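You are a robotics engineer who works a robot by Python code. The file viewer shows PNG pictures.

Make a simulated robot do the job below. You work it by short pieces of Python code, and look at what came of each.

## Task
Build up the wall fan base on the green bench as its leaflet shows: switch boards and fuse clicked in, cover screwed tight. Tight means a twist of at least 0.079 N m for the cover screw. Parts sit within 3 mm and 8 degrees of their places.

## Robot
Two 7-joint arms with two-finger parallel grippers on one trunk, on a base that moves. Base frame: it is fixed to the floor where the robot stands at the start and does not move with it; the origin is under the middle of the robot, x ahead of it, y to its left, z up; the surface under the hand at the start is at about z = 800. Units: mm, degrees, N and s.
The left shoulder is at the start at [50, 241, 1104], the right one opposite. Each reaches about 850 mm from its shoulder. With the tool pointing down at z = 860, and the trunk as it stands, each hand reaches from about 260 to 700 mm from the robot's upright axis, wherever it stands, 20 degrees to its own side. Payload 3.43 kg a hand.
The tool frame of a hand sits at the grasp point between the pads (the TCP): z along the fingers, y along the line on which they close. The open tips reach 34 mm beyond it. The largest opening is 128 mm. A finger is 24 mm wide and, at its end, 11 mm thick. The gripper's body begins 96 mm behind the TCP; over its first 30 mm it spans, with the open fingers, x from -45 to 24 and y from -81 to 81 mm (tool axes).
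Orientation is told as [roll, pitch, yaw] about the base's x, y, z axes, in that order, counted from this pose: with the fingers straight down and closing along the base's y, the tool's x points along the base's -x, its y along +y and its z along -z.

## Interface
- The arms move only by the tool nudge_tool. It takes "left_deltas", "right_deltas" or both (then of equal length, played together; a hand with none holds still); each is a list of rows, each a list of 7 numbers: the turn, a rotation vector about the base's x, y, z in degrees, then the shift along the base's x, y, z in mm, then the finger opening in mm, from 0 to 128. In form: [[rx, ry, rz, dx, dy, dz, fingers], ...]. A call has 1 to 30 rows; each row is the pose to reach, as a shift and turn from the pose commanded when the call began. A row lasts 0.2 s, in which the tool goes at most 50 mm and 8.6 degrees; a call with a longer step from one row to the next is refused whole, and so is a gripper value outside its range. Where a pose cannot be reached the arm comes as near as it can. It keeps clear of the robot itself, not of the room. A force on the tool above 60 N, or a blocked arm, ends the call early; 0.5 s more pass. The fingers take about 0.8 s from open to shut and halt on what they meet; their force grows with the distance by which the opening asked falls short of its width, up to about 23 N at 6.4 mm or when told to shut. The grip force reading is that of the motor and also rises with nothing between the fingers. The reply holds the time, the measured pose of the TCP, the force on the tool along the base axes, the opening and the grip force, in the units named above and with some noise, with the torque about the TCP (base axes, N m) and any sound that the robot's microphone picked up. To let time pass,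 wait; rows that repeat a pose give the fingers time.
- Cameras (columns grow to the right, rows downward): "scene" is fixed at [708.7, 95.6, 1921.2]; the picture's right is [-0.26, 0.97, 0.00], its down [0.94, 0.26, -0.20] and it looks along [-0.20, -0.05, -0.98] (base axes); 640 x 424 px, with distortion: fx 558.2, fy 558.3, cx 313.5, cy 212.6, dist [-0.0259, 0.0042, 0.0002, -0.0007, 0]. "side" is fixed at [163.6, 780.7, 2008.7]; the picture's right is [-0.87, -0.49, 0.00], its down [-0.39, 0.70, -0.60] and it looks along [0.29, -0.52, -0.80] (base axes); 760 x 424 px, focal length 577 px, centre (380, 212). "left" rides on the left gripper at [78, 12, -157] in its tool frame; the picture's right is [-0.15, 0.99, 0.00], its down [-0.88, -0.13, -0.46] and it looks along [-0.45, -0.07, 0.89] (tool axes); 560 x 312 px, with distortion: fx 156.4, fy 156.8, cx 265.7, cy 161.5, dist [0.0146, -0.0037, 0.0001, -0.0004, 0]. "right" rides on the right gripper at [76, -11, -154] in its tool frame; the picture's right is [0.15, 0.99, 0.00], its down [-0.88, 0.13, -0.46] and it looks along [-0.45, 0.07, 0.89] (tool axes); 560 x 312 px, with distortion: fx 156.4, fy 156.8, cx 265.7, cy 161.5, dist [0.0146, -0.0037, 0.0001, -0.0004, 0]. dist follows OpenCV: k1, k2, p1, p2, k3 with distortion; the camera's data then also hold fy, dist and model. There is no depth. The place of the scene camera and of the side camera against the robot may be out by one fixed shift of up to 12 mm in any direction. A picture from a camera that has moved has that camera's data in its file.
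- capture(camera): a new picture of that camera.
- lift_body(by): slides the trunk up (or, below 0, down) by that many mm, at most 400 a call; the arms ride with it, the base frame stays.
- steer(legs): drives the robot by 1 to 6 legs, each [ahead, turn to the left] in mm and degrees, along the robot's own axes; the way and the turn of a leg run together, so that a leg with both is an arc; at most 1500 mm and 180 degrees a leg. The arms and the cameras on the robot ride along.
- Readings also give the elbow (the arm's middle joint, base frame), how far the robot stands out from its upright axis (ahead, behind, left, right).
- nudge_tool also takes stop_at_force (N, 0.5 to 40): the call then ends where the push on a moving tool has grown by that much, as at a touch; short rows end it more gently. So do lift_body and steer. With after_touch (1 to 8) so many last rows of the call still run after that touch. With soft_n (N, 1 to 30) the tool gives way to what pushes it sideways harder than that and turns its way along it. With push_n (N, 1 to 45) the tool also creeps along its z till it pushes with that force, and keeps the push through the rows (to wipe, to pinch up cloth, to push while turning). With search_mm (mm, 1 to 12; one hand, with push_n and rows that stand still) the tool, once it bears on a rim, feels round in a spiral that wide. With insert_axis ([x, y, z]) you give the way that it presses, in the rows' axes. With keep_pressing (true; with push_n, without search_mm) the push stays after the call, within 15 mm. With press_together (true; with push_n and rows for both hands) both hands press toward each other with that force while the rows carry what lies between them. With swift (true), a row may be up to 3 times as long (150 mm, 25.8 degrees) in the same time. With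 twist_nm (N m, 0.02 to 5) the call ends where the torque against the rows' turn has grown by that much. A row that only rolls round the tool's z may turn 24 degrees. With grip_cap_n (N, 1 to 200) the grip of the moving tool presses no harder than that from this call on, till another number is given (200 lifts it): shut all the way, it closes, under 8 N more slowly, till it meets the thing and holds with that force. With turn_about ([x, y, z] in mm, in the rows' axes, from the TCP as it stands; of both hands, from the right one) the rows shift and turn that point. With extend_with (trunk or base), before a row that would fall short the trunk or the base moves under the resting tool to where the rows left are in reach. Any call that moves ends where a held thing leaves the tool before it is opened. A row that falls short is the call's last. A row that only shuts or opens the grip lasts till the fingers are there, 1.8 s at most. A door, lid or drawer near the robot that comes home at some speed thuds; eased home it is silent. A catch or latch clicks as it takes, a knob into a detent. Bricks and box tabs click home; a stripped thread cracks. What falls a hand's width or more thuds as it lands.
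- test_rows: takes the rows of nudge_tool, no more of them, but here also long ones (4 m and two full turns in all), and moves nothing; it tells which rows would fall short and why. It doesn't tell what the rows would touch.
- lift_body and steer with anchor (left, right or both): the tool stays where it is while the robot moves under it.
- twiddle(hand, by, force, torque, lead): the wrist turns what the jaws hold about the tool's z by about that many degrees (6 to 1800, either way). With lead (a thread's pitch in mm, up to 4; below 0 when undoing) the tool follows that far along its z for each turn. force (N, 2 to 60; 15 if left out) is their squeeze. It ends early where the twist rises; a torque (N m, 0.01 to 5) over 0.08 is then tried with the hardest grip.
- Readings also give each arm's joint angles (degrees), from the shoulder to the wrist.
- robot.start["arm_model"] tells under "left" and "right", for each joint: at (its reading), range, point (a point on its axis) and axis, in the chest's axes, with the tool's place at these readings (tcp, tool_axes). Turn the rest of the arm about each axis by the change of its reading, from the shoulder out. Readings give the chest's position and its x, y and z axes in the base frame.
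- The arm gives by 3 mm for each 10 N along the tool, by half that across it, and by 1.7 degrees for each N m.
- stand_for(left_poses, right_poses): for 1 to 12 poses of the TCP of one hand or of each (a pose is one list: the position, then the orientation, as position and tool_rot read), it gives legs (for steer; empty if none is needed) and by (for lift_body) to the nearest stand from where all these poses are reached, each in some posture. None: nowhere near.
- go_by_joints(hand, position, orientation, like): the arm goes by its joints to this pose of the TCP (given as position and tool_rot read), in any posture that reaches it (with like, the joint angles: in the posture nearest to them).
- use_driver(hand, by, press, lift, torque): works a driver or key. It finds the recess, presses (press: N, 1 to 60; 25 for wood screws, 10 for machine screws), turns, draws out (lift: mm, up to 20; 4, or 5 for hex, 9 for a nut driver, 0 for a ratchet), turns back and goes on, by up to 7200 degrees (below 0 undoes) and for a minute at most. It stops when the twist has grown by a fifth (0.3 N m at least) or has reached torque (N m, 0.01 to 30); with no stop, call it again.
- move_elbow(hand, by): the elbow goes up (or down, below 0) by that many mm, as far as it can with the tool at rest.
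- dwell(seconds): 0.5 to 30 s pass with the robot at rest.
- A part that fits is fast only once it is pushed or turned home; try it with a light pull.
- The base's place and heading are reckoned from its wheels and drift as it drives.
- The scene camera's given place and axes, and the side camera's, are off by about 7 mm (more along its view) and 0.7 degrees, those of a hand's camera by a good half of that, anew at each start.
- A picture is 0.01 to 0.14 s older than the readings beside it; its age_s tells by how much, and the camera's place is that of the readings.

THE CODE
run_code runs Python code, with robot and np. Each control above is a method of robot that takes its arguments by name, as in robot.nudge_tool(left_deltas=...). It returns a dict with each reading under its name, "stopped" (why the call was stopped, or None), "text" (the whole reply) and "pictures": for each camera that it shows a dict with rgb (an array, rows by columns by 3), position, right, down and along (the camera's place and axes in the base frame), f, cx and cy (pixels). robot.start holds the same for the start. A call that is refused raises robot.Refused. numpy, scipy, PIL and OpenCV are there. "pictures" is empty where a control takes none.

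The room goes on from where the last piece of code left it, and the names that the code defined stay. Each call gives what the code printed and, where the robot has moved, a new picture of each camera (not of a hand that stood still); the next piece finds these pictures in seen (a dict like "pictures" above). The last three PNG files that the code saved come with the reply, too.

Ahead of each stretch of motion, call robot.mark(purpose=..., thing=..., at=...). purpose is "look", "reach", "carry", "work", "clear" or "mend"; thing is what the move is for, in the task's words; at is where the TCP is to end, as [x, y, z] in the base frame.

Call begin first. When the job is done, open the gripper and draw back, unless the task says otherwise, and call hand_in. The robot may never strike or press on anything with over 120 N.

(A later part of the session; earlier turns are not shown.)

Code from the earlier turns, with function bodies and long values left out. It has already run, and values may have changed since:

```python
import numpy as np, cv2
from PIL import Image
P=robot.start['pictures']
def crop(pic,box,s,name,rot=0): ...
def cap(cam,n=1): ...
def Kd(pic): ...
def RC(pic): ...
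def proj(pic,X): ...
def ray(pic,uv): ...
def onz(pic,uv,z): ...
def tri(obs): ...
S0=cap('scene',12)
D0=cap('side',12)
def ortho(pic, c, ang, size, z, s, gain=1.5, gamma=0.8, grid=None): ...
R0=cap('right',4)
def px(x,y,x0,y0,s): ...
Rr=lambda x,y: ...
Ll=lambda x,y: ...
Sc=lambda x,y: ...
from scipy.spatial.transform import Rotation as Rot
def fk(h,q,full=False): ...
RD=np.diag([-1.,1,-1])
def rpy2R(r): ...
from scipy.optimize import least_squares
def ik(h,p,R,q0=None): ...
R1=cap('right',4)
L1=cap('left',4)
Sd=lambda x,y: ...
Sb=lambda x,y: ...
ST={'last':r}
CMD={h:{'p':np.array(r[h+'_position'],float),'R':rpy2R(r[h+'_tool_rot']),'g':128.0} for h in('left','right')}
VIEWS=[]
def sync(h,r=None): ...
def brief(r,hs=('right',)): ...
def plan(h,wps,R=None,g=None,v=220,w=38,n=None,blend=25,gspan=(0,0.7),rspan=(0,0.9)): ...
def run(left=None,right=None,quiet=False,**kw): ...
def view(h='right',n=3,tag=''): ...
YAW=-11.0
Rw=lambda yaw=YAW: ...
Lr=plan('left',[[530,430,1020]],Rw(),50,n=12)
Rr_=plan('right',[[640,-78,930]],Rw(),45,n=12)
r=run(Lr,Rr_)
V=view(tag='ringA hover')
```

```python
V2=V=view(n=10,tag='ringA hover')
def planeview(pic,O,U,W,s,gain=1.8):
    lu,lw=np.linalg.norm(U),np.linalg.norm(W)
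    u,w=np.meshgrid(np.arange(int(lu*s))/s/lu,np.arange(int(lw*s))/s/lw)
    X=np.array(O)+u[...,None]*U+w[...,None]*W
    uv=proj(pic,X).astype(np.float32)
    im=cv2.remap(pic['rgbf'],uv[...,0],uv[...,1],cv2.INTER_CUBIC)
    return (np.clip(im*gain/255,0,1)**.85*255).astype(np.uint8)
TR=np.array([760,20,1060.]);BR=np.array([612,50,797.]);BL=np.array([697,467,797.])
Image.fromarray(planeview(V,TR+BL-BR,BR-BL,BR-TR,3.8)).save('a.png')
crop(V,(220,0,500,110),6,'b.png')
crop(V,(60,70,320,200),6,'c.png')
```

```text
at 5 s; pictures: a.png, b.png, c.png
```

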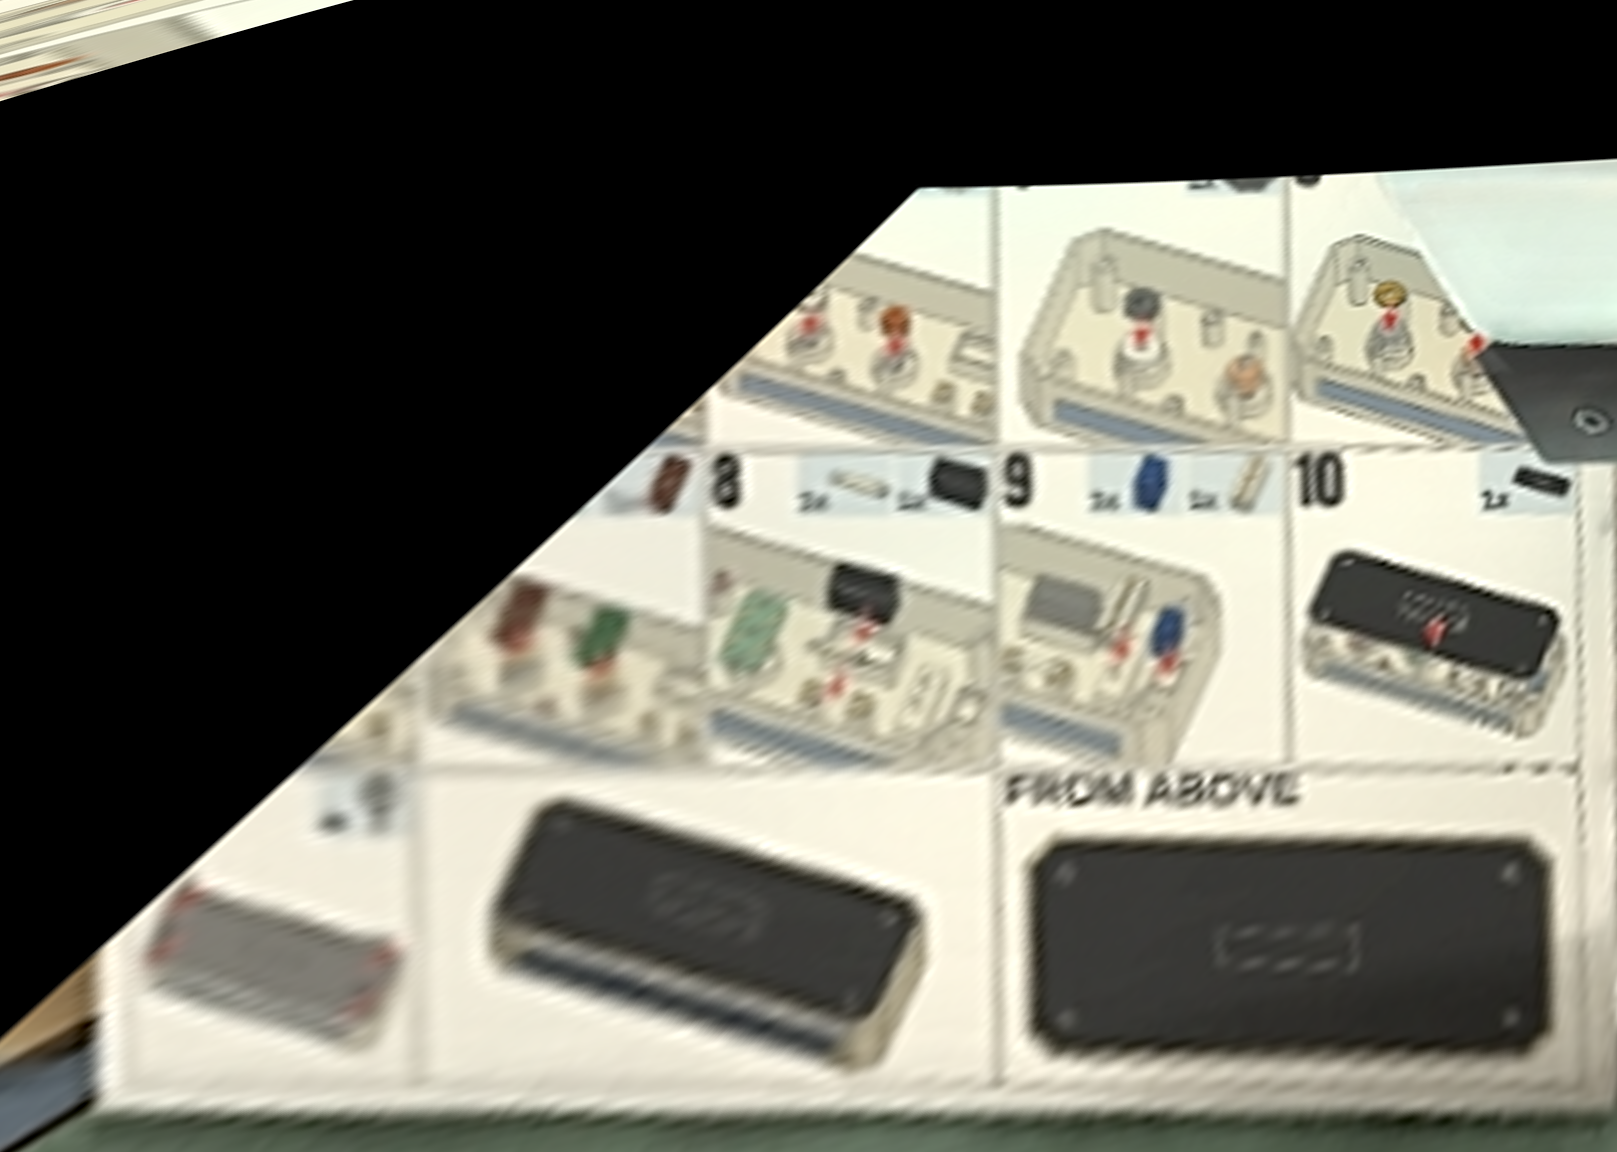

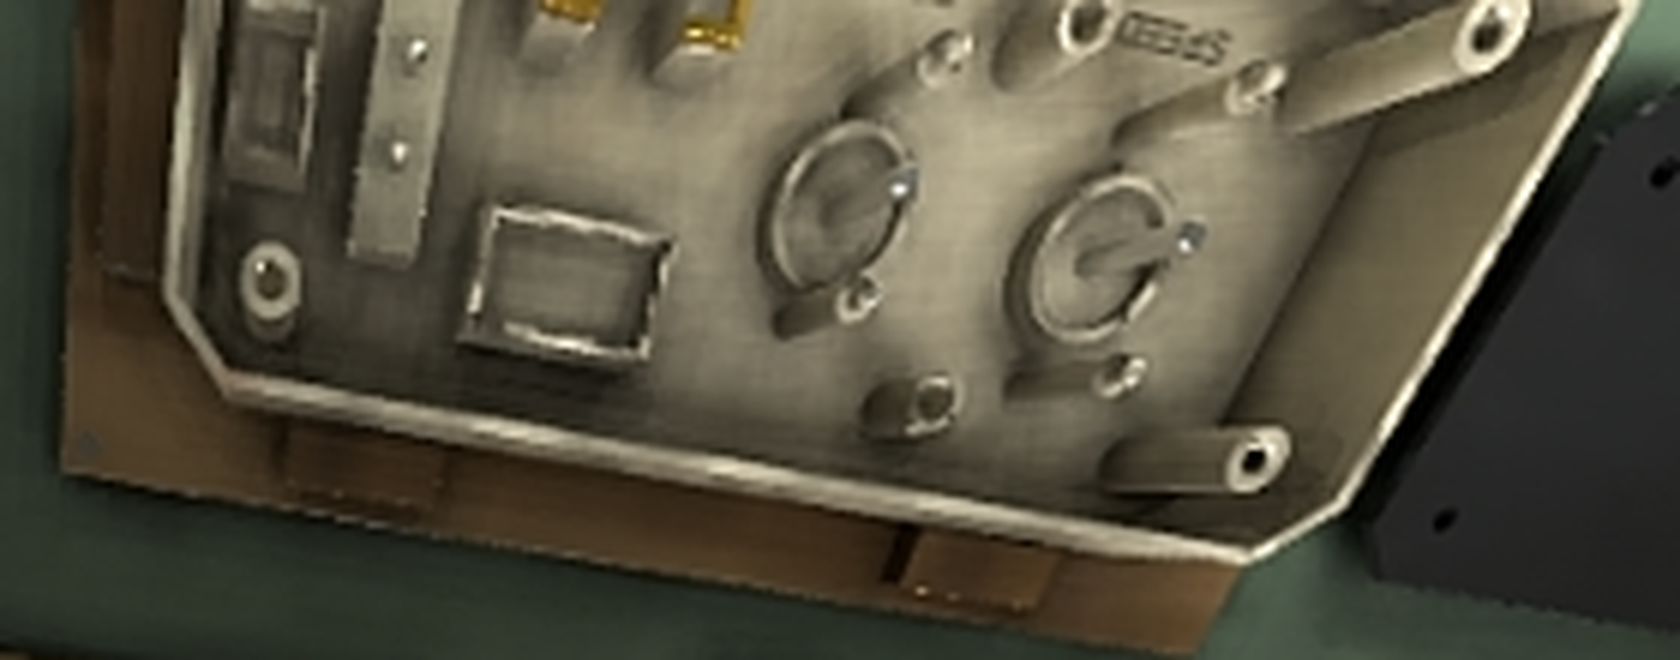

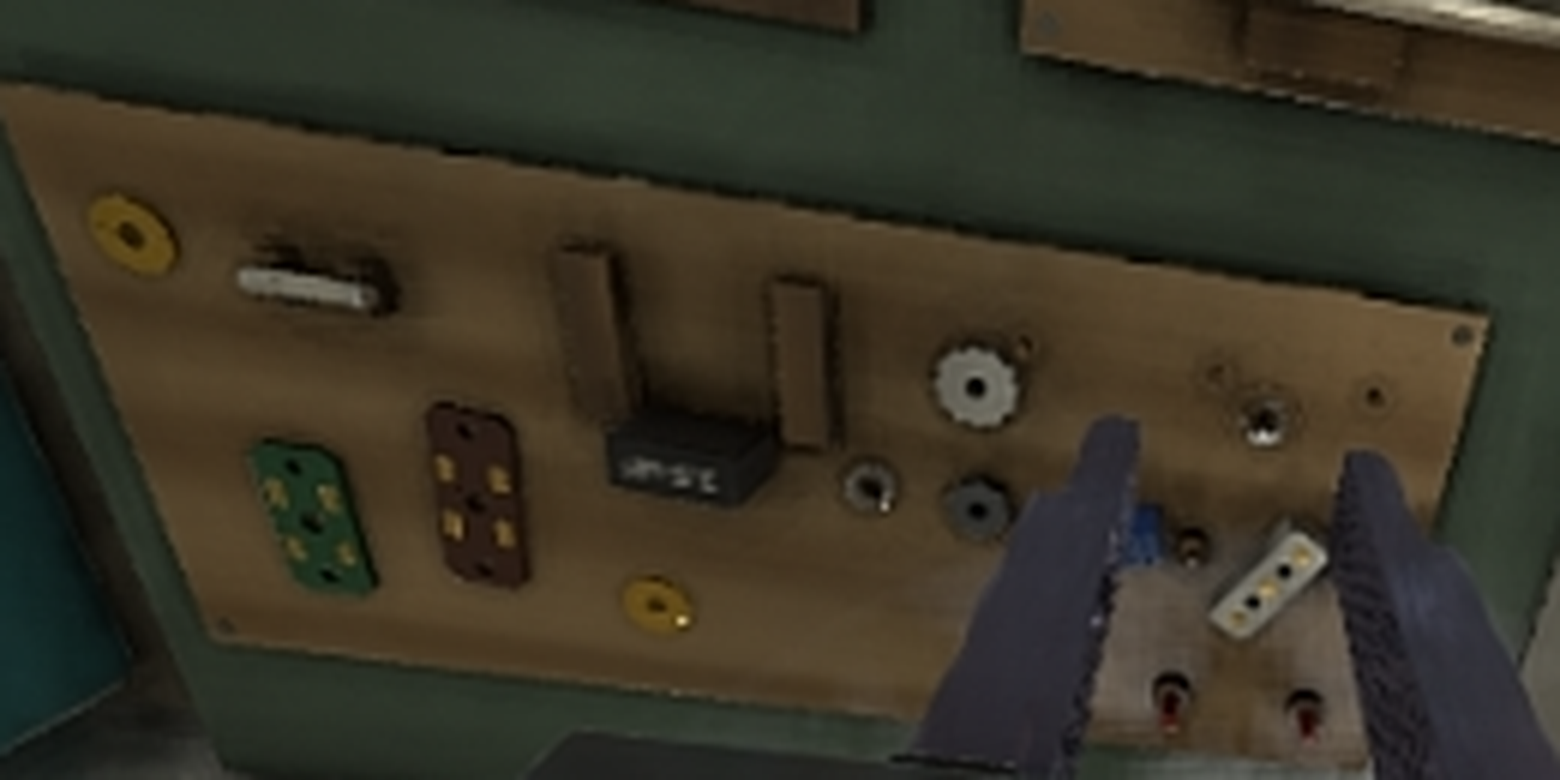

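```python
OBS={}  # name -> list of (picid, uv)
PICS={'S0':S0,'D0':D0,'R1':R1,'V2':V2,'R0':R0}
def add(pid,o,s,d):
    for k,(x,y) in d.items(): OBS.setdefault(k,{})[pid]=px(x,y,o[0],o[1],s)
add('V2',(60,70),6,dict(brass2=(130,233),green=(311,521),greenN=(292,467),greenF=(329,575),brown=(476,501),brownN=(466,429),brownF=(486,571),brass1=(656,604),ringB=(869,485),white=(975,387),gray=(977,510),ringA=(1264,420),trayNL=(1461,334),trayFR=(226,626),termN=(1285,571),termF=(1251,602),jigFR=(1047,25),led2=(1170,718),led1=(1307,730)))
add('V2',(220,0),6,dict(bFR=(270,281),bFL=(1255,458),bNL=(1492,33),sp2=(903,184),sp1=(1189,238),hF=(933,400),hN=(1085,20),pinN=(418,50),pinF=(399,151),cFR=(1443,520),cNR=(1663,175)))
add('V2',(130,20),5,dict(s3=(92,184),s2=(196,203),s1=(298,219)))
add('R1',(120,20),5,dict(brass2=(157,472),green=(178,630),brown=(280,647),white=(574,678),gray=(552,730),orange=(539,808),ringA=(706,735),ringB=(498,707),bNR=(849,401),bFR=(773,540),bNL=(1217,613),bFL=(1121,722),hN=(1099,548),s4=(390,393),s3=(449,423),s2=(504,454),s1=(556,479),cNR=(1299,661),cFR=(1210,757),cFL=(1461,887),cNL=(1553,805),trayNL=(811,724),jigNL=(1279,569),pinN=(855,472),pinF=(838,503)))
add('S0',(40,110),4,dict(brass2=(232,376),green=(186,549),greenN=(206,514),greenF=(166,584),brown=(296,569),brownN=(324,526),brownF=(268,611),brass1=(352,673),ringB=(537,634),white=(634,594),gray=(598,669),orange=(567,780),ringA=(794,668),termF=(746,785),termN=(773,769),s4=(489,295),s3=(539,319),s2=(590,343),s1=(640,368),bNR=(925,265),bFR=(857,393),bNL=(1338,461),bFL=(1274,596),hN=(1208,412),hF=(1150,535),sp2=(1122,442),sp1=(1237,499),cNR=(1492,551),cFR=(1431,683),trayNL=(928,659),jigNL=(1438,450),jigFR=(755,434),pinN=(943,344),pinF=(931,369),led2=(661,856),led1=(748,903)))
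add('D0',(330,85),9,dict(white=(595,753),gray=(485,688),orange=(323,614),brass1=(576,420),brass2=(1078,347),bFR=(833,1025),green=(817,268),brown=(757,381),ringA=(405,933),ringB=(560,632),trayNL=(371,1118),trayFR=(783,138),led2=(172,690)))
add('D0',(150,115),5,dict(cFR=(945,871),cNR=(1062,964),bFL=(1069,710)))
# nominal mount in tool frame, from the pictures' own data
def mount_of(p): return p['Rt'].T@(p['position']-p['tcp']), RC(p)@p['Rt']
for p in (R1,V2): print(mount_of(p)[0].round(2), mount_of(p)[1].round(4).tolist())
MT0=np.mean([mount_of(p)[0] for p in (R1,V2)],0); MR0=mount_of(V2)[1]
```

```text
[  76.88   -9.04 -155.67] [[0.1464, 0.9892, -0.0008], [-0.8793, 0.1298, -0.4582], [-0.4532, 0.0678, 0.8888]]
[  76.96  -10.66 -154.12] [[0.1456, 0.9893, 0.0003], [-0.8811, 0.1298, -0.4547], [-0.4499, 0.0659, 0.8906]]
at 5 s; pictures: none, as the robot has not moved
```

```python
def nomR(h):
    s=1 if h=='right' else -1
    return None
print(RC(P['right']).round(4), P['right']['position'], robot.start['right_position'], robot.start['right_tool_rot'])
for p in (P['right'],R0,R1,V2): print(p['position'], Rot.from_matrix(RC(p).T@RC(P['right'])).as_rotvec(degrees=True).round(3))
MR0=RC(P['right'])@RD
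for p in (R0,R1,V2):
    Rt=RC(p).T@MR0; print('tcp from cam',(p['position']-Rt@np.array([76,-11,-154])).round(2), Rot.from_matrix(Rt@RD).as_euler('xyz',degrees=True).round(2))
for q,ch in ((robot.start,0),(ST['last'],0)):
    a,B=fk('right',q['right_joint angles']); A=np.array(q['chest axes']).T
    print('fk',(A@a+q['chest position']).round(1),q['right_position'],q['chest position'])
print(seen['right']['position'],seen['right']['along'],V2['position'],V2['along'])
```

```text
[[-1.473e-01  9.891e-01 -3.000e-04]
 [ 8.809e-01  1.314e-01  4.548e-01]
 [ 4.498e-01  6.670e-02 -8.906e-01]] [ 258.  -173.1 1231.1] [335.8, -162.8, 1075.9] [0.1, 0.0, -0.1]
[ 258.  -173.1 1231.1] [0. 0. 0.]
[ 258.  -173.1 1231.1] [0. 0. 0.]
[ 429.4 -121.3 1231.4] [ 0.105 -0.104  8.248]
[ 561.7  -72.5 1085.6] [ -0.111  -0.089 -11.   ]
tcp from cam [ 334.  -162.1 1077.1] [0. 0. 0.]
tcp from cam [ 503.29  -99.21 1077.57] [ 0.1  -0.11  8.25]
tcp from cam [638.61 -76.52 931.71] [ -0.1  -0.1 -11. ]
fk [ 335.2 -161.4 1076.6] [335.8, -162.8, 1075.9] [-0.0, 0.7, 1104.0]
fk [640.6 -77.1 931.1] [639.5, -76.9, 931.6] [149.5, 10.5, 1104.8]
[ 561.7  -72.5 1085.6] [ 0.4555 -0.0222 -0.89  ] [ 561.7  -72.5 1085.6] [ 0.4555 -0.0222 -0.89  ]
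at 5 s; pictures: none, as the robot has not moved
```

```python
MT0=np.array([76.4,-10.6,-154.4])
def tcp_of(p):
    Rt=RC(p).T@MR0; return p['position']-Rt@MT0, Rt
def adj(p,rv,t):
    # rv (deg), t (mm) in the camera's own axes
    R=RC(p); Rn=Rot.from_rotvec(rv,degrees=True).as_matrix().T@R
    q=dict(p); q['position']=p['position']+R.T@t; q['right'],q['down'],q['along']=Rn
    return q
FIXED=('S0','D0')
def BA(extra=None,verbose=True,sig={'S0':.25,'D0':.35},mprior=(0.35,3.0),vprior=(0.04,0.3),hs=0.3):
    pids=sorted({p for o in OBS.values() for p in o}); names=[k for k,o in OBS.items() if len(o)>=2]
    X0=np.array([PT[k] if k in PT else tri([(CAM.get(p,PICS[p]),uv) for p,uv in OBS[k].items()])[0] for k in names])
    idx={p:[i for i,k in enumerate(names) if p in OBS[k]] for p in pids}
    uvs={p:np.array([OBS[names[i]][p] for i in idx[p]]) for p in pids}
    n=len(pids)
    def cams(x):
        out={}
        for j,p in enumerate(pids):
            c=PICS[p]
            if p not in FIXED: c=adj(c,x[:3],x[3:6])
            out[p]=adj(c,x[6+6*j:9+6*j],x[9+6*j:12+6*j])
        return out
    def f(x):
        X=x[6+6*n:].reshape(-1,3); C=cams(x); res=[x[:3]/mprior[0],x[3:6]/mprior[1]]
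        for j,p in enumerate(pids):
            a,b=(1.,12.) if p in FIXED else vprior
            res+= [x[6+6*j:9+6*j]/a,x[9+6*j:12+6*j]/b]
            if idx[p]:
                e=((proj(C[p],X[idx[p]])-uvs[p])/sig.get(p,hs)).ravel()
                res.append(np.sign(e)*np.sqrt(2*4*(np.sqrt(1+e*e/4)-1)))
        if extra: res.append(np.array(extra(dict(zip(names,X)),x[:6]),float))
        return np.concatenate(res)
    x0=np.r_[MNT,np.zeros(6*n),X0.ravel()]
    s=least_squares(f,x0,method='lm'); x=s.x
    X=x[6+6*n:].reshape(-1,3); C=cams(x); CAM.update(C); PT.update(dict(zip(names,X))); MNT[:]=x[:6]
    cov=np.linalg.inv(s.jac.T@s.jac); sd=np.sqrt(np.diag(cov))
    print('mount',x[:6].round(2),'sd',sd[:6].round(2))
    for j,p in enumerate(pids):
        if not idx[p]: continue
        e=proj(C[p],X[idx[p]])-uvs[p]; bad=[(names[i],e[k].round(1).tolist()) for k,i in enumerate(idx[p]) if np.abs(e[k]).max()>0.7]
        print(p,x[6+6*j:12+6*j].round(2),'rms',e.std().round(2),bad)
    if verbose:
        for i,k in enumerate(names): print(k,X[i].round(1),sd[6+6*n+3*i:9+6*n+3*i].round(1),len(OBS[k]))
PT={};CAM={};MNT=np.zeros(6)
BA()
def cor(p): return adj(p,MNT[:3],MNT[3:])
```

```text
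mount [ 0.11 -0.14 -0.04  0.13 -2.11 -1.91] sd [0.16 0.2  0.29 2.22 2.44 2.72]
D0 [  0.23   0.37  -0.35 -11.54  -0.81  10.5 ] rms 0.23 []
R1 [-0.   -0.02  0.02 -0.06  0.01 -0.05] rms 0.24 []
S0 [-0.59  0.16  0.18  1.48 -2.29  4.09] rms 0.15 [('pinN', [0.2, -0.7])]
V2 [ 0.    0.02 -0.02  0.06 -0.03  0.03] rms 0.13 []
brass2 [ 587.5 -389.5  806. ] [2.1 2.  3.7] 4
green [ 677.7 -382.1  806.2] [2.1 2.  3.7] 4
greenN [ 658.4 -378.   807.1] [2.1 2.1 3.8] 2
greenF [ 697.3 -385.9  806.4] [2.1 2.1 3.8] 2
brown [ 672.6 -325.7  805.7] [2.  2.  3.7] 4
brownN [ 648.6 -318.7  806.2] [2.  2.1 3.7] 2
brownF [ 696.8 -330.9  808.6] [2.1 2.1 3.7] 2
brass1 [ 714.9 -282.5  803.2] [2.1 2.1 3.7] 3
ringB [ 672.8 -197.6  806.7] [2.1 2.1 3.6] 4
white [ 640.9 -157.1  808. ] [2.1 2.1 3.5] 4
gray [ 681.3 -163.2  808.3] [2.1 2.1 3.5] 4
ringA [655.9 -69.6 806.1] [2.2 2.3 3.4] 4
trayNL [633.6  -7.9 798.8] [2.4 2.4 3.4] 4
trayFR [ 716.  -431.8  805.5] [4.3 8.9 7.9] 2
termN [705.7 -64.5 813.4] [2.3 2.3 3.5] 2
termF [716.7 -75.5 813.6] [2.3 2.3 3.5] 2
jigFR [ 545.9 -124.2  796.7] [2.2 2.6 7.7] 2
led2 [ 759.5 -105.1  819.2] [2.3 2.2 3.4] 3
led1 [770.3 -57.9 814.2] [2.4 2.3 3.4] 2
bFR [519.8 -72.9 842.4] [2.2 2.3 3.4] 4
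bFL [563.1 150.  838.8] [2.8 2.9 3.2] 4
bNL [491.3 164.2 839.9] [2.8 3.  3.3] 3
sp2 [508.7  59.2 835.7] [2.5 2.7 3.4] 2
sp1 [521.1 120.9 836.8] [2.7 2.9 3.3] 2
hF [547.3  84.2 821.9] [2.6 2.7 3.4] 2
hN [480.5  96.8 821.6] [2.7 2.9 3.4] 3
pinN [479.9 -40.8 824.3] [2.3 2.5 3.6] 3
pinF [495.5 -43.9 823.6] [2.3 2.5 3.6] 3
cFR [580.8 237.7 803.8] [3.1 3.1 3.4] 4
cNR [508.5 252.4 803.7] [3.1 3.3 3.4] 4
s3 [ 519.  -246.2  807.6] [2.1 2.1 3.7] 3
s2 [ 525.  -216.3  809.6] [2.1 2.2 3.7] 3
s1 [ 530.1 -188.4  807.1] [2.1 2.2 3.8] 3
orange [ 737.  -160.4  813. ] [2.1 2.2 3.7] 3
bNR [447.9 -58.6 839.5] [2.3 2.5 3.8] 2
s4 [ 513.  -275.8  806.1] [2.1 2.2 4.3] 2
jigNL [463.8 214.8 795.9] [3.1 3.3 3.9] 2
at 5 s; pictures: none, as the robot has not moved
```

```python
def overlay(p,box,s,lines=(),pts=(),gain=1.6,cam=None):
    c=cam or cor(p)
    a=p['rgbf'][box[1]:box[3],box[0]:box[2]]
    im=cv2.resize(a,None,fx=s,fy=s,interpolation=cv2.INTER_CUBIC)
    im=np.ascontiguousarray((np.clip(im*gain/255,0,1)**.8*255).astype(np.uint8))
    f=lambda X:((proj(c,np.asarray(X,float))+.5-box[:2])*s-.5)
    for L in lines:
        col=(0,255,0)
        if isinstance(L,tuple): L,col=L
        cv2.polylines(im,[np.round(f(L)*16).astype(np.int32)],False,col,1,cv2.LINE_AA,4)
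    for X in pts:
        u=f(X); cv2.drawMarker(im,(int(round(u[0])),int(round(u[1]))),(255,0,255),cv2.MARKER_CROSS,11,1)
    return im
def fingers(p,op=None,zs=(34,)):
    t,R=tcp_of(p); op=p['open'] if op is None else op; out=[]
    for sg in(1,-1):
        for z in zs:
            out.append(np.array([t+R@[x,sg*(op/2+y),z] for x,y in[(-12,0),(12,0),(12,11),(-12,11),(-12,0)]]))
        out.append((np.array([t+R@[0,sg*op/2,z] for z in(-30,34)]),(255,255,0)))
    return out
def circ(c,r,n=40): 
    a=np.linspace(0,2*np.pi,n); return np.array(c)+np.c_[r*np.cos(a),r*np.sin(a),0*a]
def save(im,n): Image.fromarray(im).save(n)
save(overlay(V2,(220,125,320,200),14,fingers(V2,zs=(34,0))),'a.png')
save(overlay(R1,(170,120,370,200),8,fingers(R1,zs=(34,0))),'b.png')
save(ortho(cor(V2),(680,-130),YAW,(220,170),806,7,gain=1.8),'c.png')
```

```text
at 5 s; pictures: a.png, b.png, c.png
```

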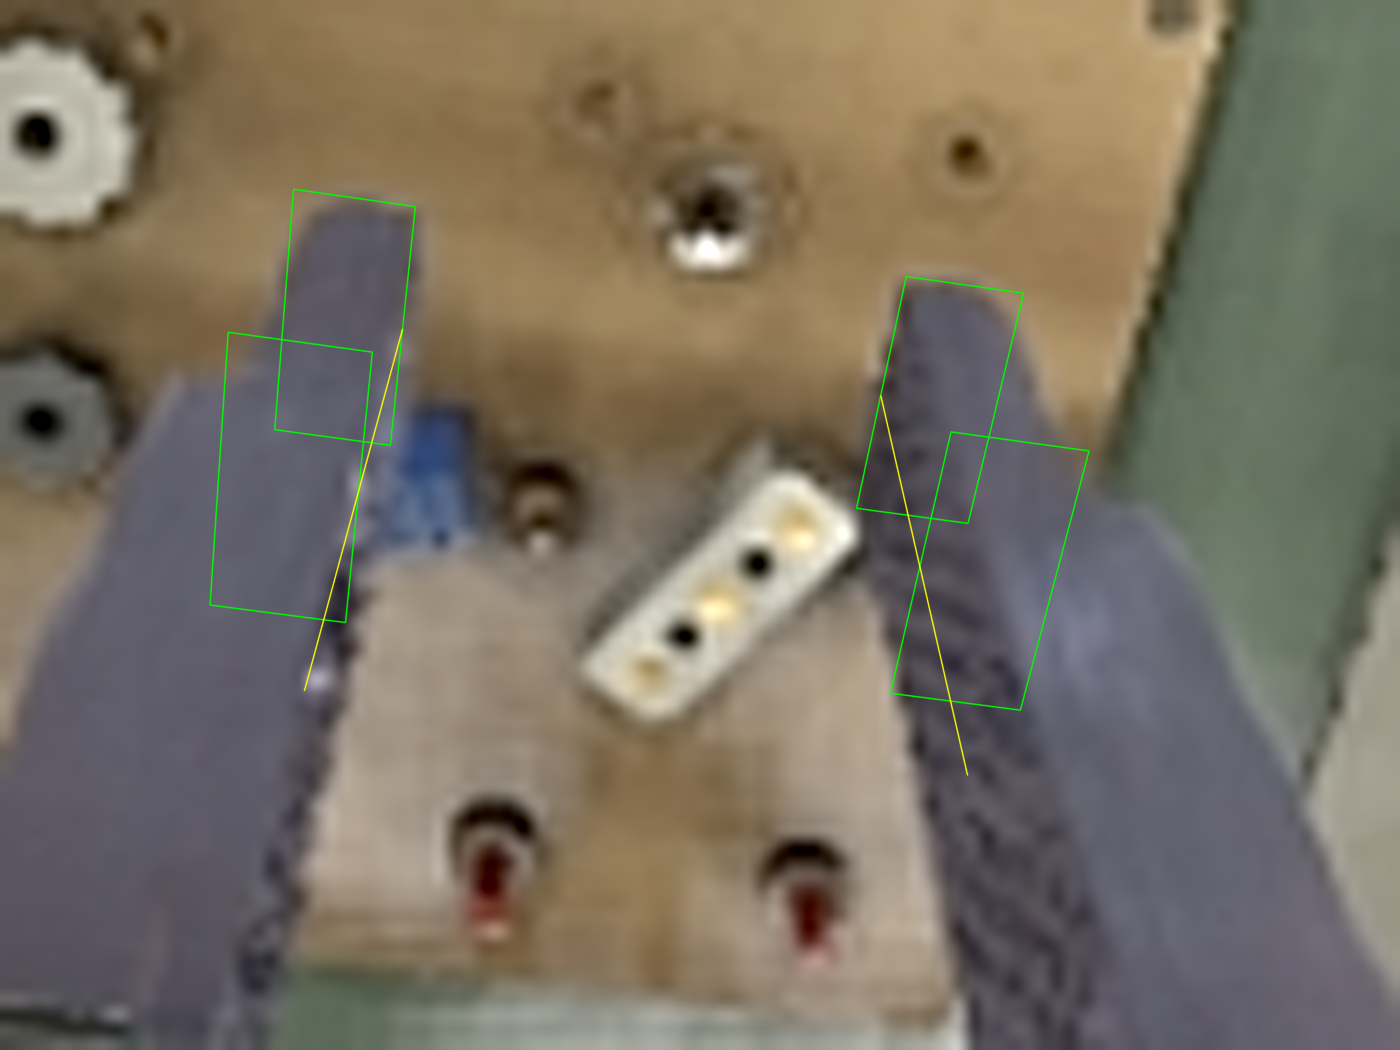

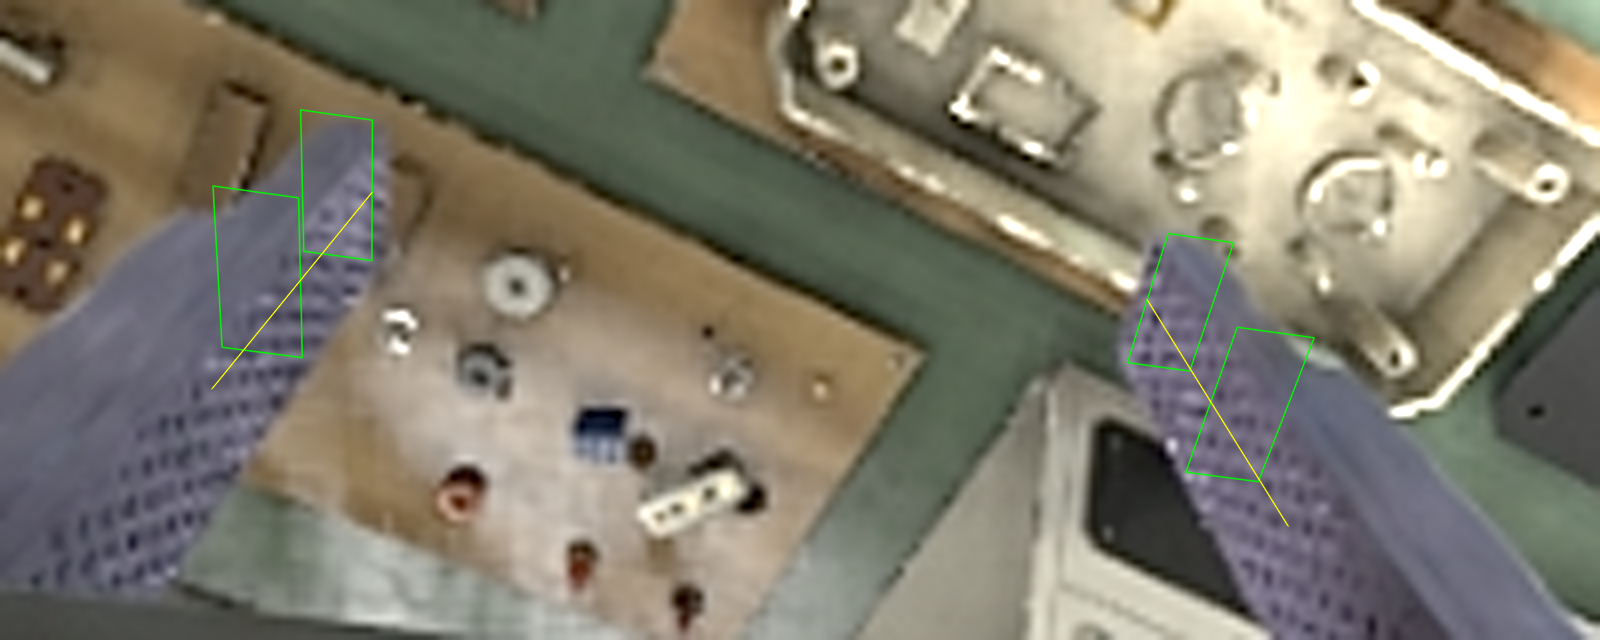

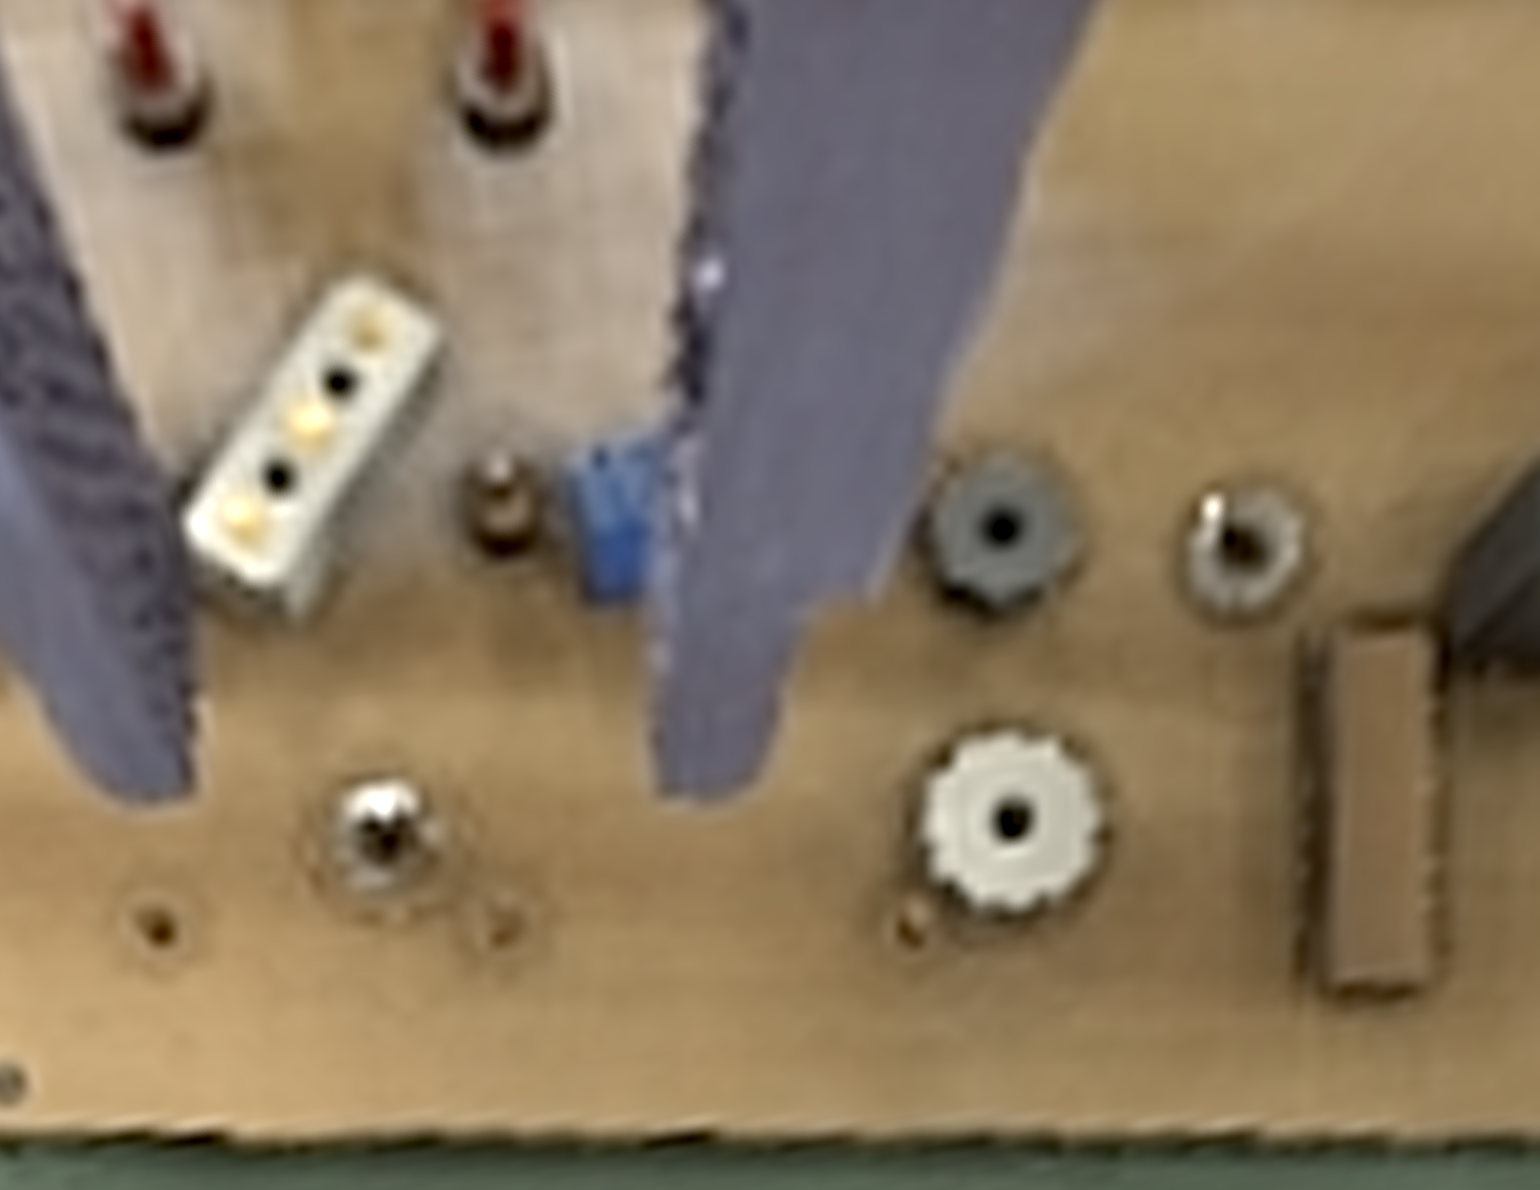

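```python
def resync(h='right'):
    pass
# commanded frame tied to the camera-derived TCP
CMD['right']['p']=tcp_of(V2)[0].copy()
robot.mark(purpose='reach',thing='first steel ring',at=[656,-70,858])
r=run(right=plan('right',[[655.9,-69.6,858]],Rw(14),27))
V3=view(n=4,tag='ringA near'); print(tcp_of(V3)[0].round(2),CMD['right']['p'])
save(overlay(V3,(150,60,400,200),6,fingers(V3),list(PT.values())),'a.png')
save(overlay(V3,(230,110,310,170),16,fingers(V3),[]),'b.png')
```

```text
t=6.7 stopped=None
 right p=[657.7, -70.6, 857.4] rot=[-0.2, -0.1, 13.9] F=[-0.1, -0.7, -0.1] T=[0.01, 0.01, -0.01] open=28.0 grip=0.1 q=[90, 34, -92, 92, -90, 88, -127]
 | right joints allow a turn about the tool's z of: [300.0, -40.0]
[658.51 -70.32 857.61] [655.9 -69.6 858. ]
at 7 s; pictures: scene, right, side, a.png, b.png
```

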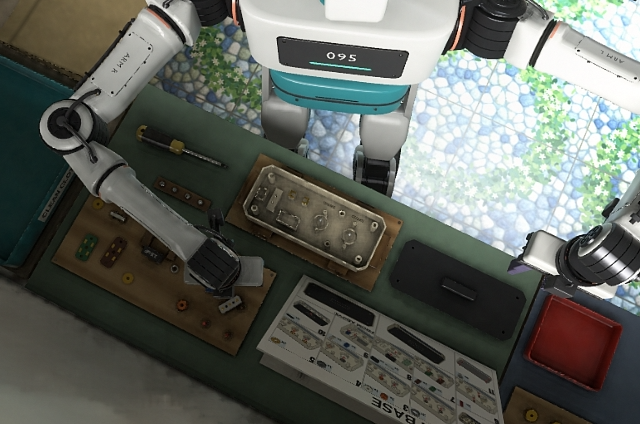

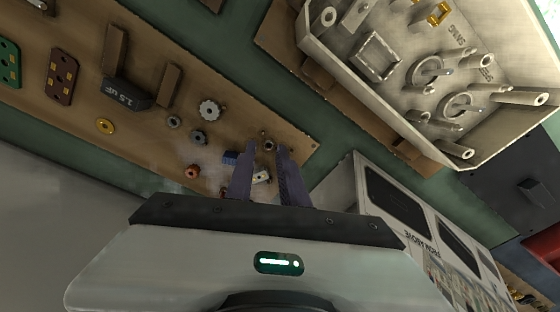

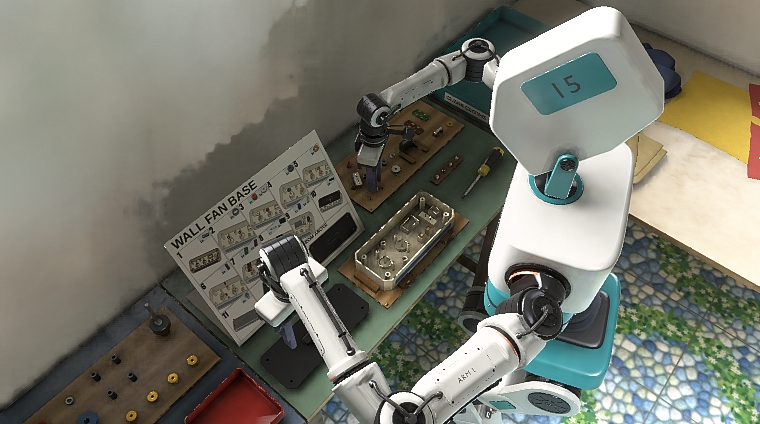

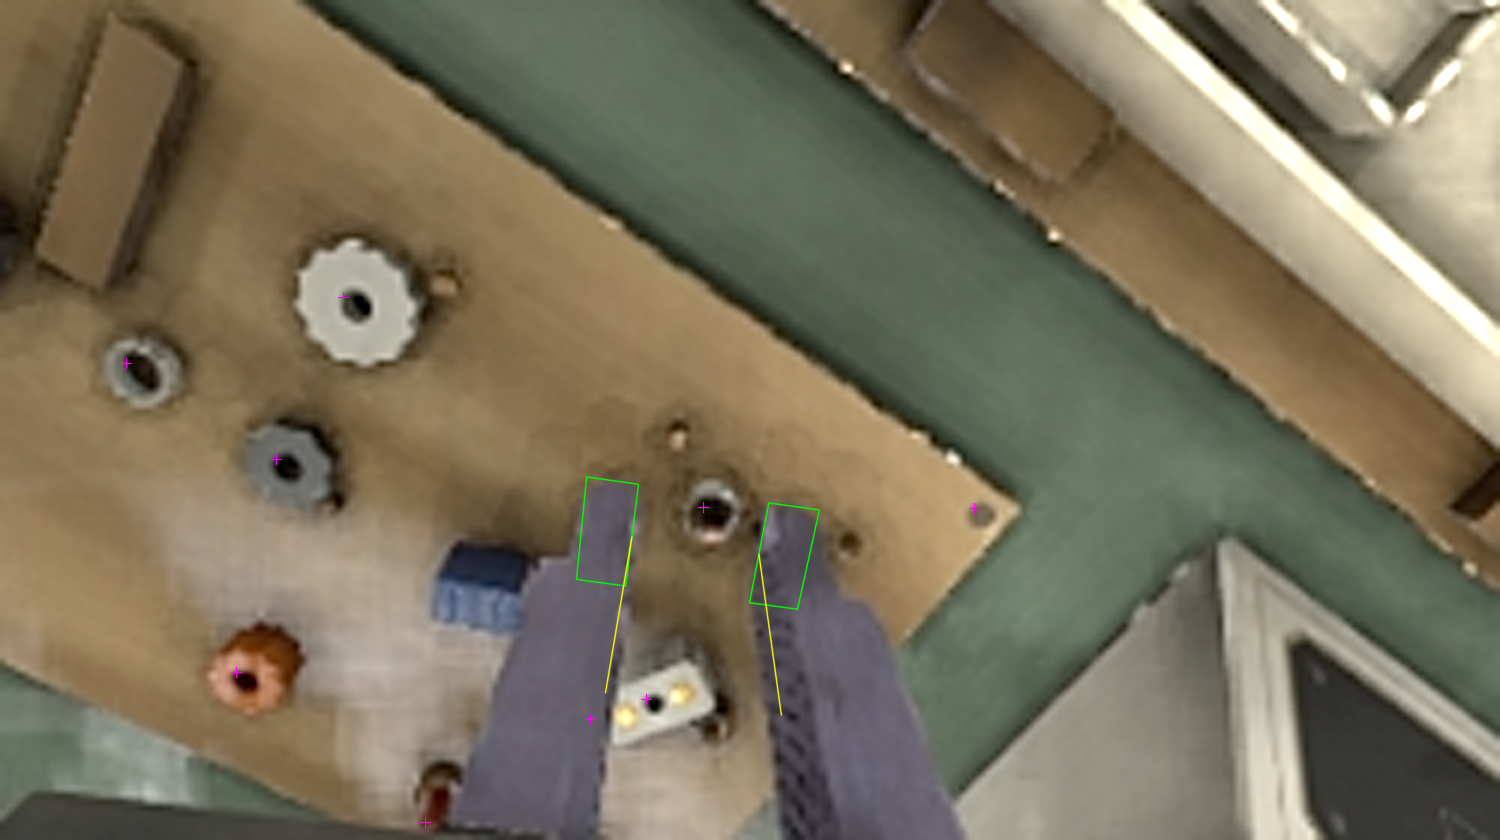

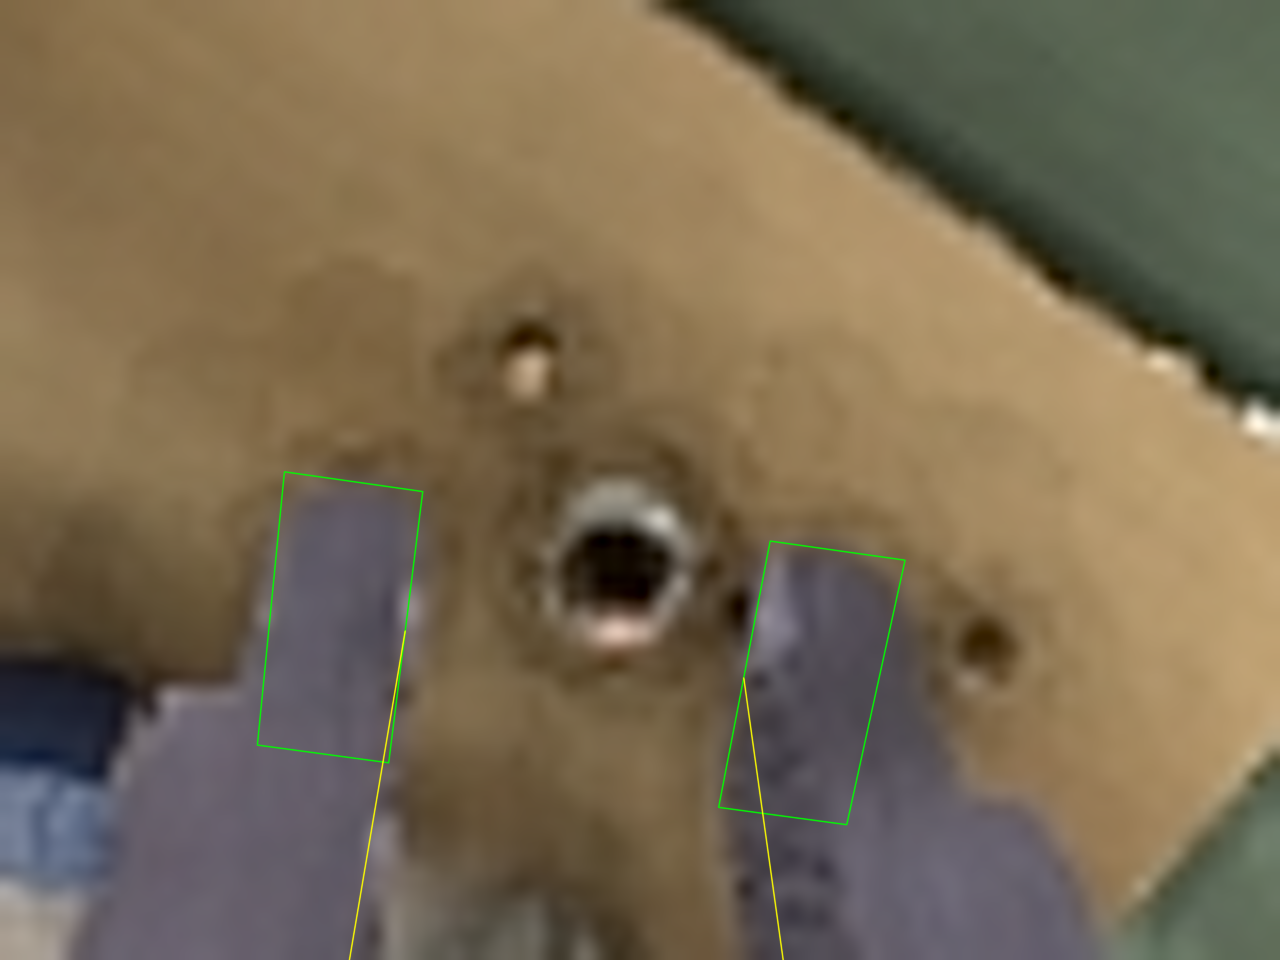

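```python
from scipy.ndimage import map_coordinates, gaussian_filter
from scipy.optimize import minimize
def gray(p):
    if 'gr' not in p: p['gr']=np.log(p['rgbf'].mean(2)+12)
    return p['gr']
def samp(p,c,X,img=None):
    uv=proj(c,X); img=gray(p) if img is None else img
    return cv2.remap(img.astype(np.float32),uv[...,0].astype(np.float32),uv[...,1].astype(np.float32),cv2.INTER_CUBIC)
def samp2(p,c,X,img=None):
    uv=proj(c,X); img=gray(p) if img is None else img
    return map_coordinates(img,[uv[...,1],uv[...,0]],order=3,prefilter=False,mode='nearest')
ANG=np.linspace(0,2*np.pi,32,endpoint=False); DIR=np.c_[np.cos(ANG),np.sin(ANG),0*ANG]
def circfit(p,c,X,edges,rng=3.0,d=0.9):
    # edges: list of (radius, sign) sign=+1 brighter outside
    def score(o):
        o=np.atleast_2d(o); C=X+np.c_[o,np.zeros(len(o))]; s=0
        for r_,sg in edges:
            a=samp2(p,c,C[:,None]+DIR*(r_+d)); b=samp2(p,c,C[:,None]+DIR*max(r_-d,0))
            s=s+np.tanh(sg*(a-b)/0.5).mean(1)
        return s/len(edges)
    g=np.arange(-rng,rng+.01,.5); G=np.array([(a,b) for a in g for b in g]); o=G[np.argmax(score(G))]
    s=minimize(lambda o:-score(o)[0],o,method='Nelder-Mead',options=dict(xatol=.02,fatol=1e-4,initial_simplex=o+np.array([[0,0],[.3,0],[0,.3]])))
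    return X+np.r_[s.x,0],-s.fun
EDG={}
for k in('bFR','bFL','bNL','bNR'): EDG[k]=[(5.8,-1),(2.6,1)]
for k in('hF','hN'): EDG[k]=[(5.6,-1),(3.2,1)]
EDG['white']=[(3,1),(12.5,-1)];EDG['gray']=[(3,1)];EDG['orange']=[(3,1)]
EDG['ringA']=EDG['ringB']=[(4.6,1)]
for k in('brass1','brass2'): EDG[k]=[(3,1),(11.5,-1)]
for k in('green','brown'): EDG[k]=[(3,1)]
for k in('greenN','greenF','brownN','brownF','termN','termF','cFR','cNR','cFL','cNL'): EDG[k]=[(2.3,1)]
for k in('trayNL','trayFR','jigFR','jigNL'): EDG[k]=[(3,1)]
def inview(c,X,m=4):
    u=proj(c,X); z=(X-c['position'])@RC(c)[2]
    return z>0 and m<u[0]<c['rgb'].shape[1]-m and m<u[1]<c['rgb'].shape[0]-m
def patch(p,c,X,half=13,s=7,yaw=YAW):
    q=dict(c); q['rgbf']=p['rgbf']
    a=np.radians(yaw); f=np.array([np.cos(a),np.sin(a),0]); r_=np.array([np.sin(a),-np.cos(a),0])
    n=int(2*half*s); u,v=np.meshgrid((np.arange(n)-(n-1)/2)/s,(np.arange(n)-(n-1)/2)/s)
    uv=proj(c,X+u[...,None]*r_-v[...,None]*f).astype(np.float32)
    im=cv2.remap(p['rgbf'],uv[...,0],uv[...,1],cv2.INTER_CUBIC)
    im=np.clip(im/max(np.percentile(im,99.5),40),0,1)**.8*255
    return np.ascontiguousarray(im.astype(np.uint8))
def montage(items,cols=8,half=13,s=7):
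    tiles=[]
    for lab,p,c,X,rs in items:
        im=patch(p,c,X,half,s); n=im.shape[0]; m=int((n-1)/2*16)
        for r_ in rs: 
            for a0 in range(0,360,30): cv2.ellipse(im,(m,m),(int(r_*s*16),)*2,0,a0,a0+12,(0,255,0),1,cv2.LINE_AA,4)
        cv2.drawMarker(im,(n//2,n//2),(255,0,255),cv2.MARKER_CROSS,7,1)
        cv2.putText(im,lab,(2,12),0,.42,(255,255,0),1); tiles.append(im)
    while len(tiles)%cols: tiles.append(tiles[0]*0)
    return np.vstack([np.hstack(tiles[i:i+cols]) for i in range(0,len(tiles),cols)])
PICS['V3']=V3
def hidden(p,X):
    # behind the gripper body or a finger?
    u=proj(cor(p),X)
    if 118<u[0]<445 and u[1]>186+ (u[0]-150)*0.075: return True
    if u[1]>290: return True
    t,R=tcp_of(p)
    for sg in(1,-1):
        pts=[t+R@[x,sg*(p['open']/2+y),z] for x in(-13,13) for y,z in[(-2,35),(12,35),(-2,-90),(25,-90),(22,0)]]
        hull=cv2.convexHull(proj(cor(p),np.array(pts)).astype(np.float32))
        if cv2.pointPolygonTest(hull,(float(u[0]),float(u[1])),True)>-2.5: return True
    return False
def automeasure(pid,names=None,rng=3.5,show=True):
    p=PICS[pid]; c=CAM.get(pid) or cor(p); out={};items=[]
    for k in names or EDG:
        if k not in PT or not inview(c,PT[k]) or hidden(p,PT[k]): continue
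        X,sc=circfit(p,c,PT[k],EDG[k],rng); out[k]=(proj(c,X),sc,X-PT[k])
        items.append(('%s %s %.2f'%(pid,k,sc),p,c,X,[e[0] for e in EDG[k]]))
    return out,items
M3,it3=automeasure('V3',rng=4);M2,it2=automeasure('V2',rng=2);M1,it1=automeasure('R1',rng=2)
save(montage(it3),'a.png');save(montage(it2),'b.png');save(montage(it1),'c.png')
for k,v in M3.items(): print(k,v[2].round(1),round(v[1],2))
```

```text
bFR [1.3 2.5 0. ] 0.87
bFL [1.2 2.3 0. ] 0.87
bNL [1.8 0.8 0. ] 0.79
hF [0.1 2.8 0. ] 0.5
hN [1.7 3.2 0. ] 0.64
white [0.5 3.1 0. ] 0.89
gray [1.  2.7 0. ] 0.96
orange [1.7 2.6 0. ] 0.95
ringA [0.6 2.2 0. ] 0.9
ringB [1.  3.1 0. ] 0.79
brass1 [1.  2.5 0. ] 0.46
brown [1.2 2.5 0. ] 0.83
brownN [1.3 3.3 0. ] 0.87
brownF [-1.1  4.1  0. ] 0.9
termN [0.6 2.4 0. ] 0.98
cFR [1.5 1.6 0. ] 0.85
cNR [2.1 1.3 0. ] 0.84
trayNL [1.  2.7 0. ] 0.57
jigFR [ 0.5 -5.4  0. ] 0.48
jigNL [ 1.9 -3.4  0. ] 0.36
at 7 s; pictures: a.png, b.png, c.png
```

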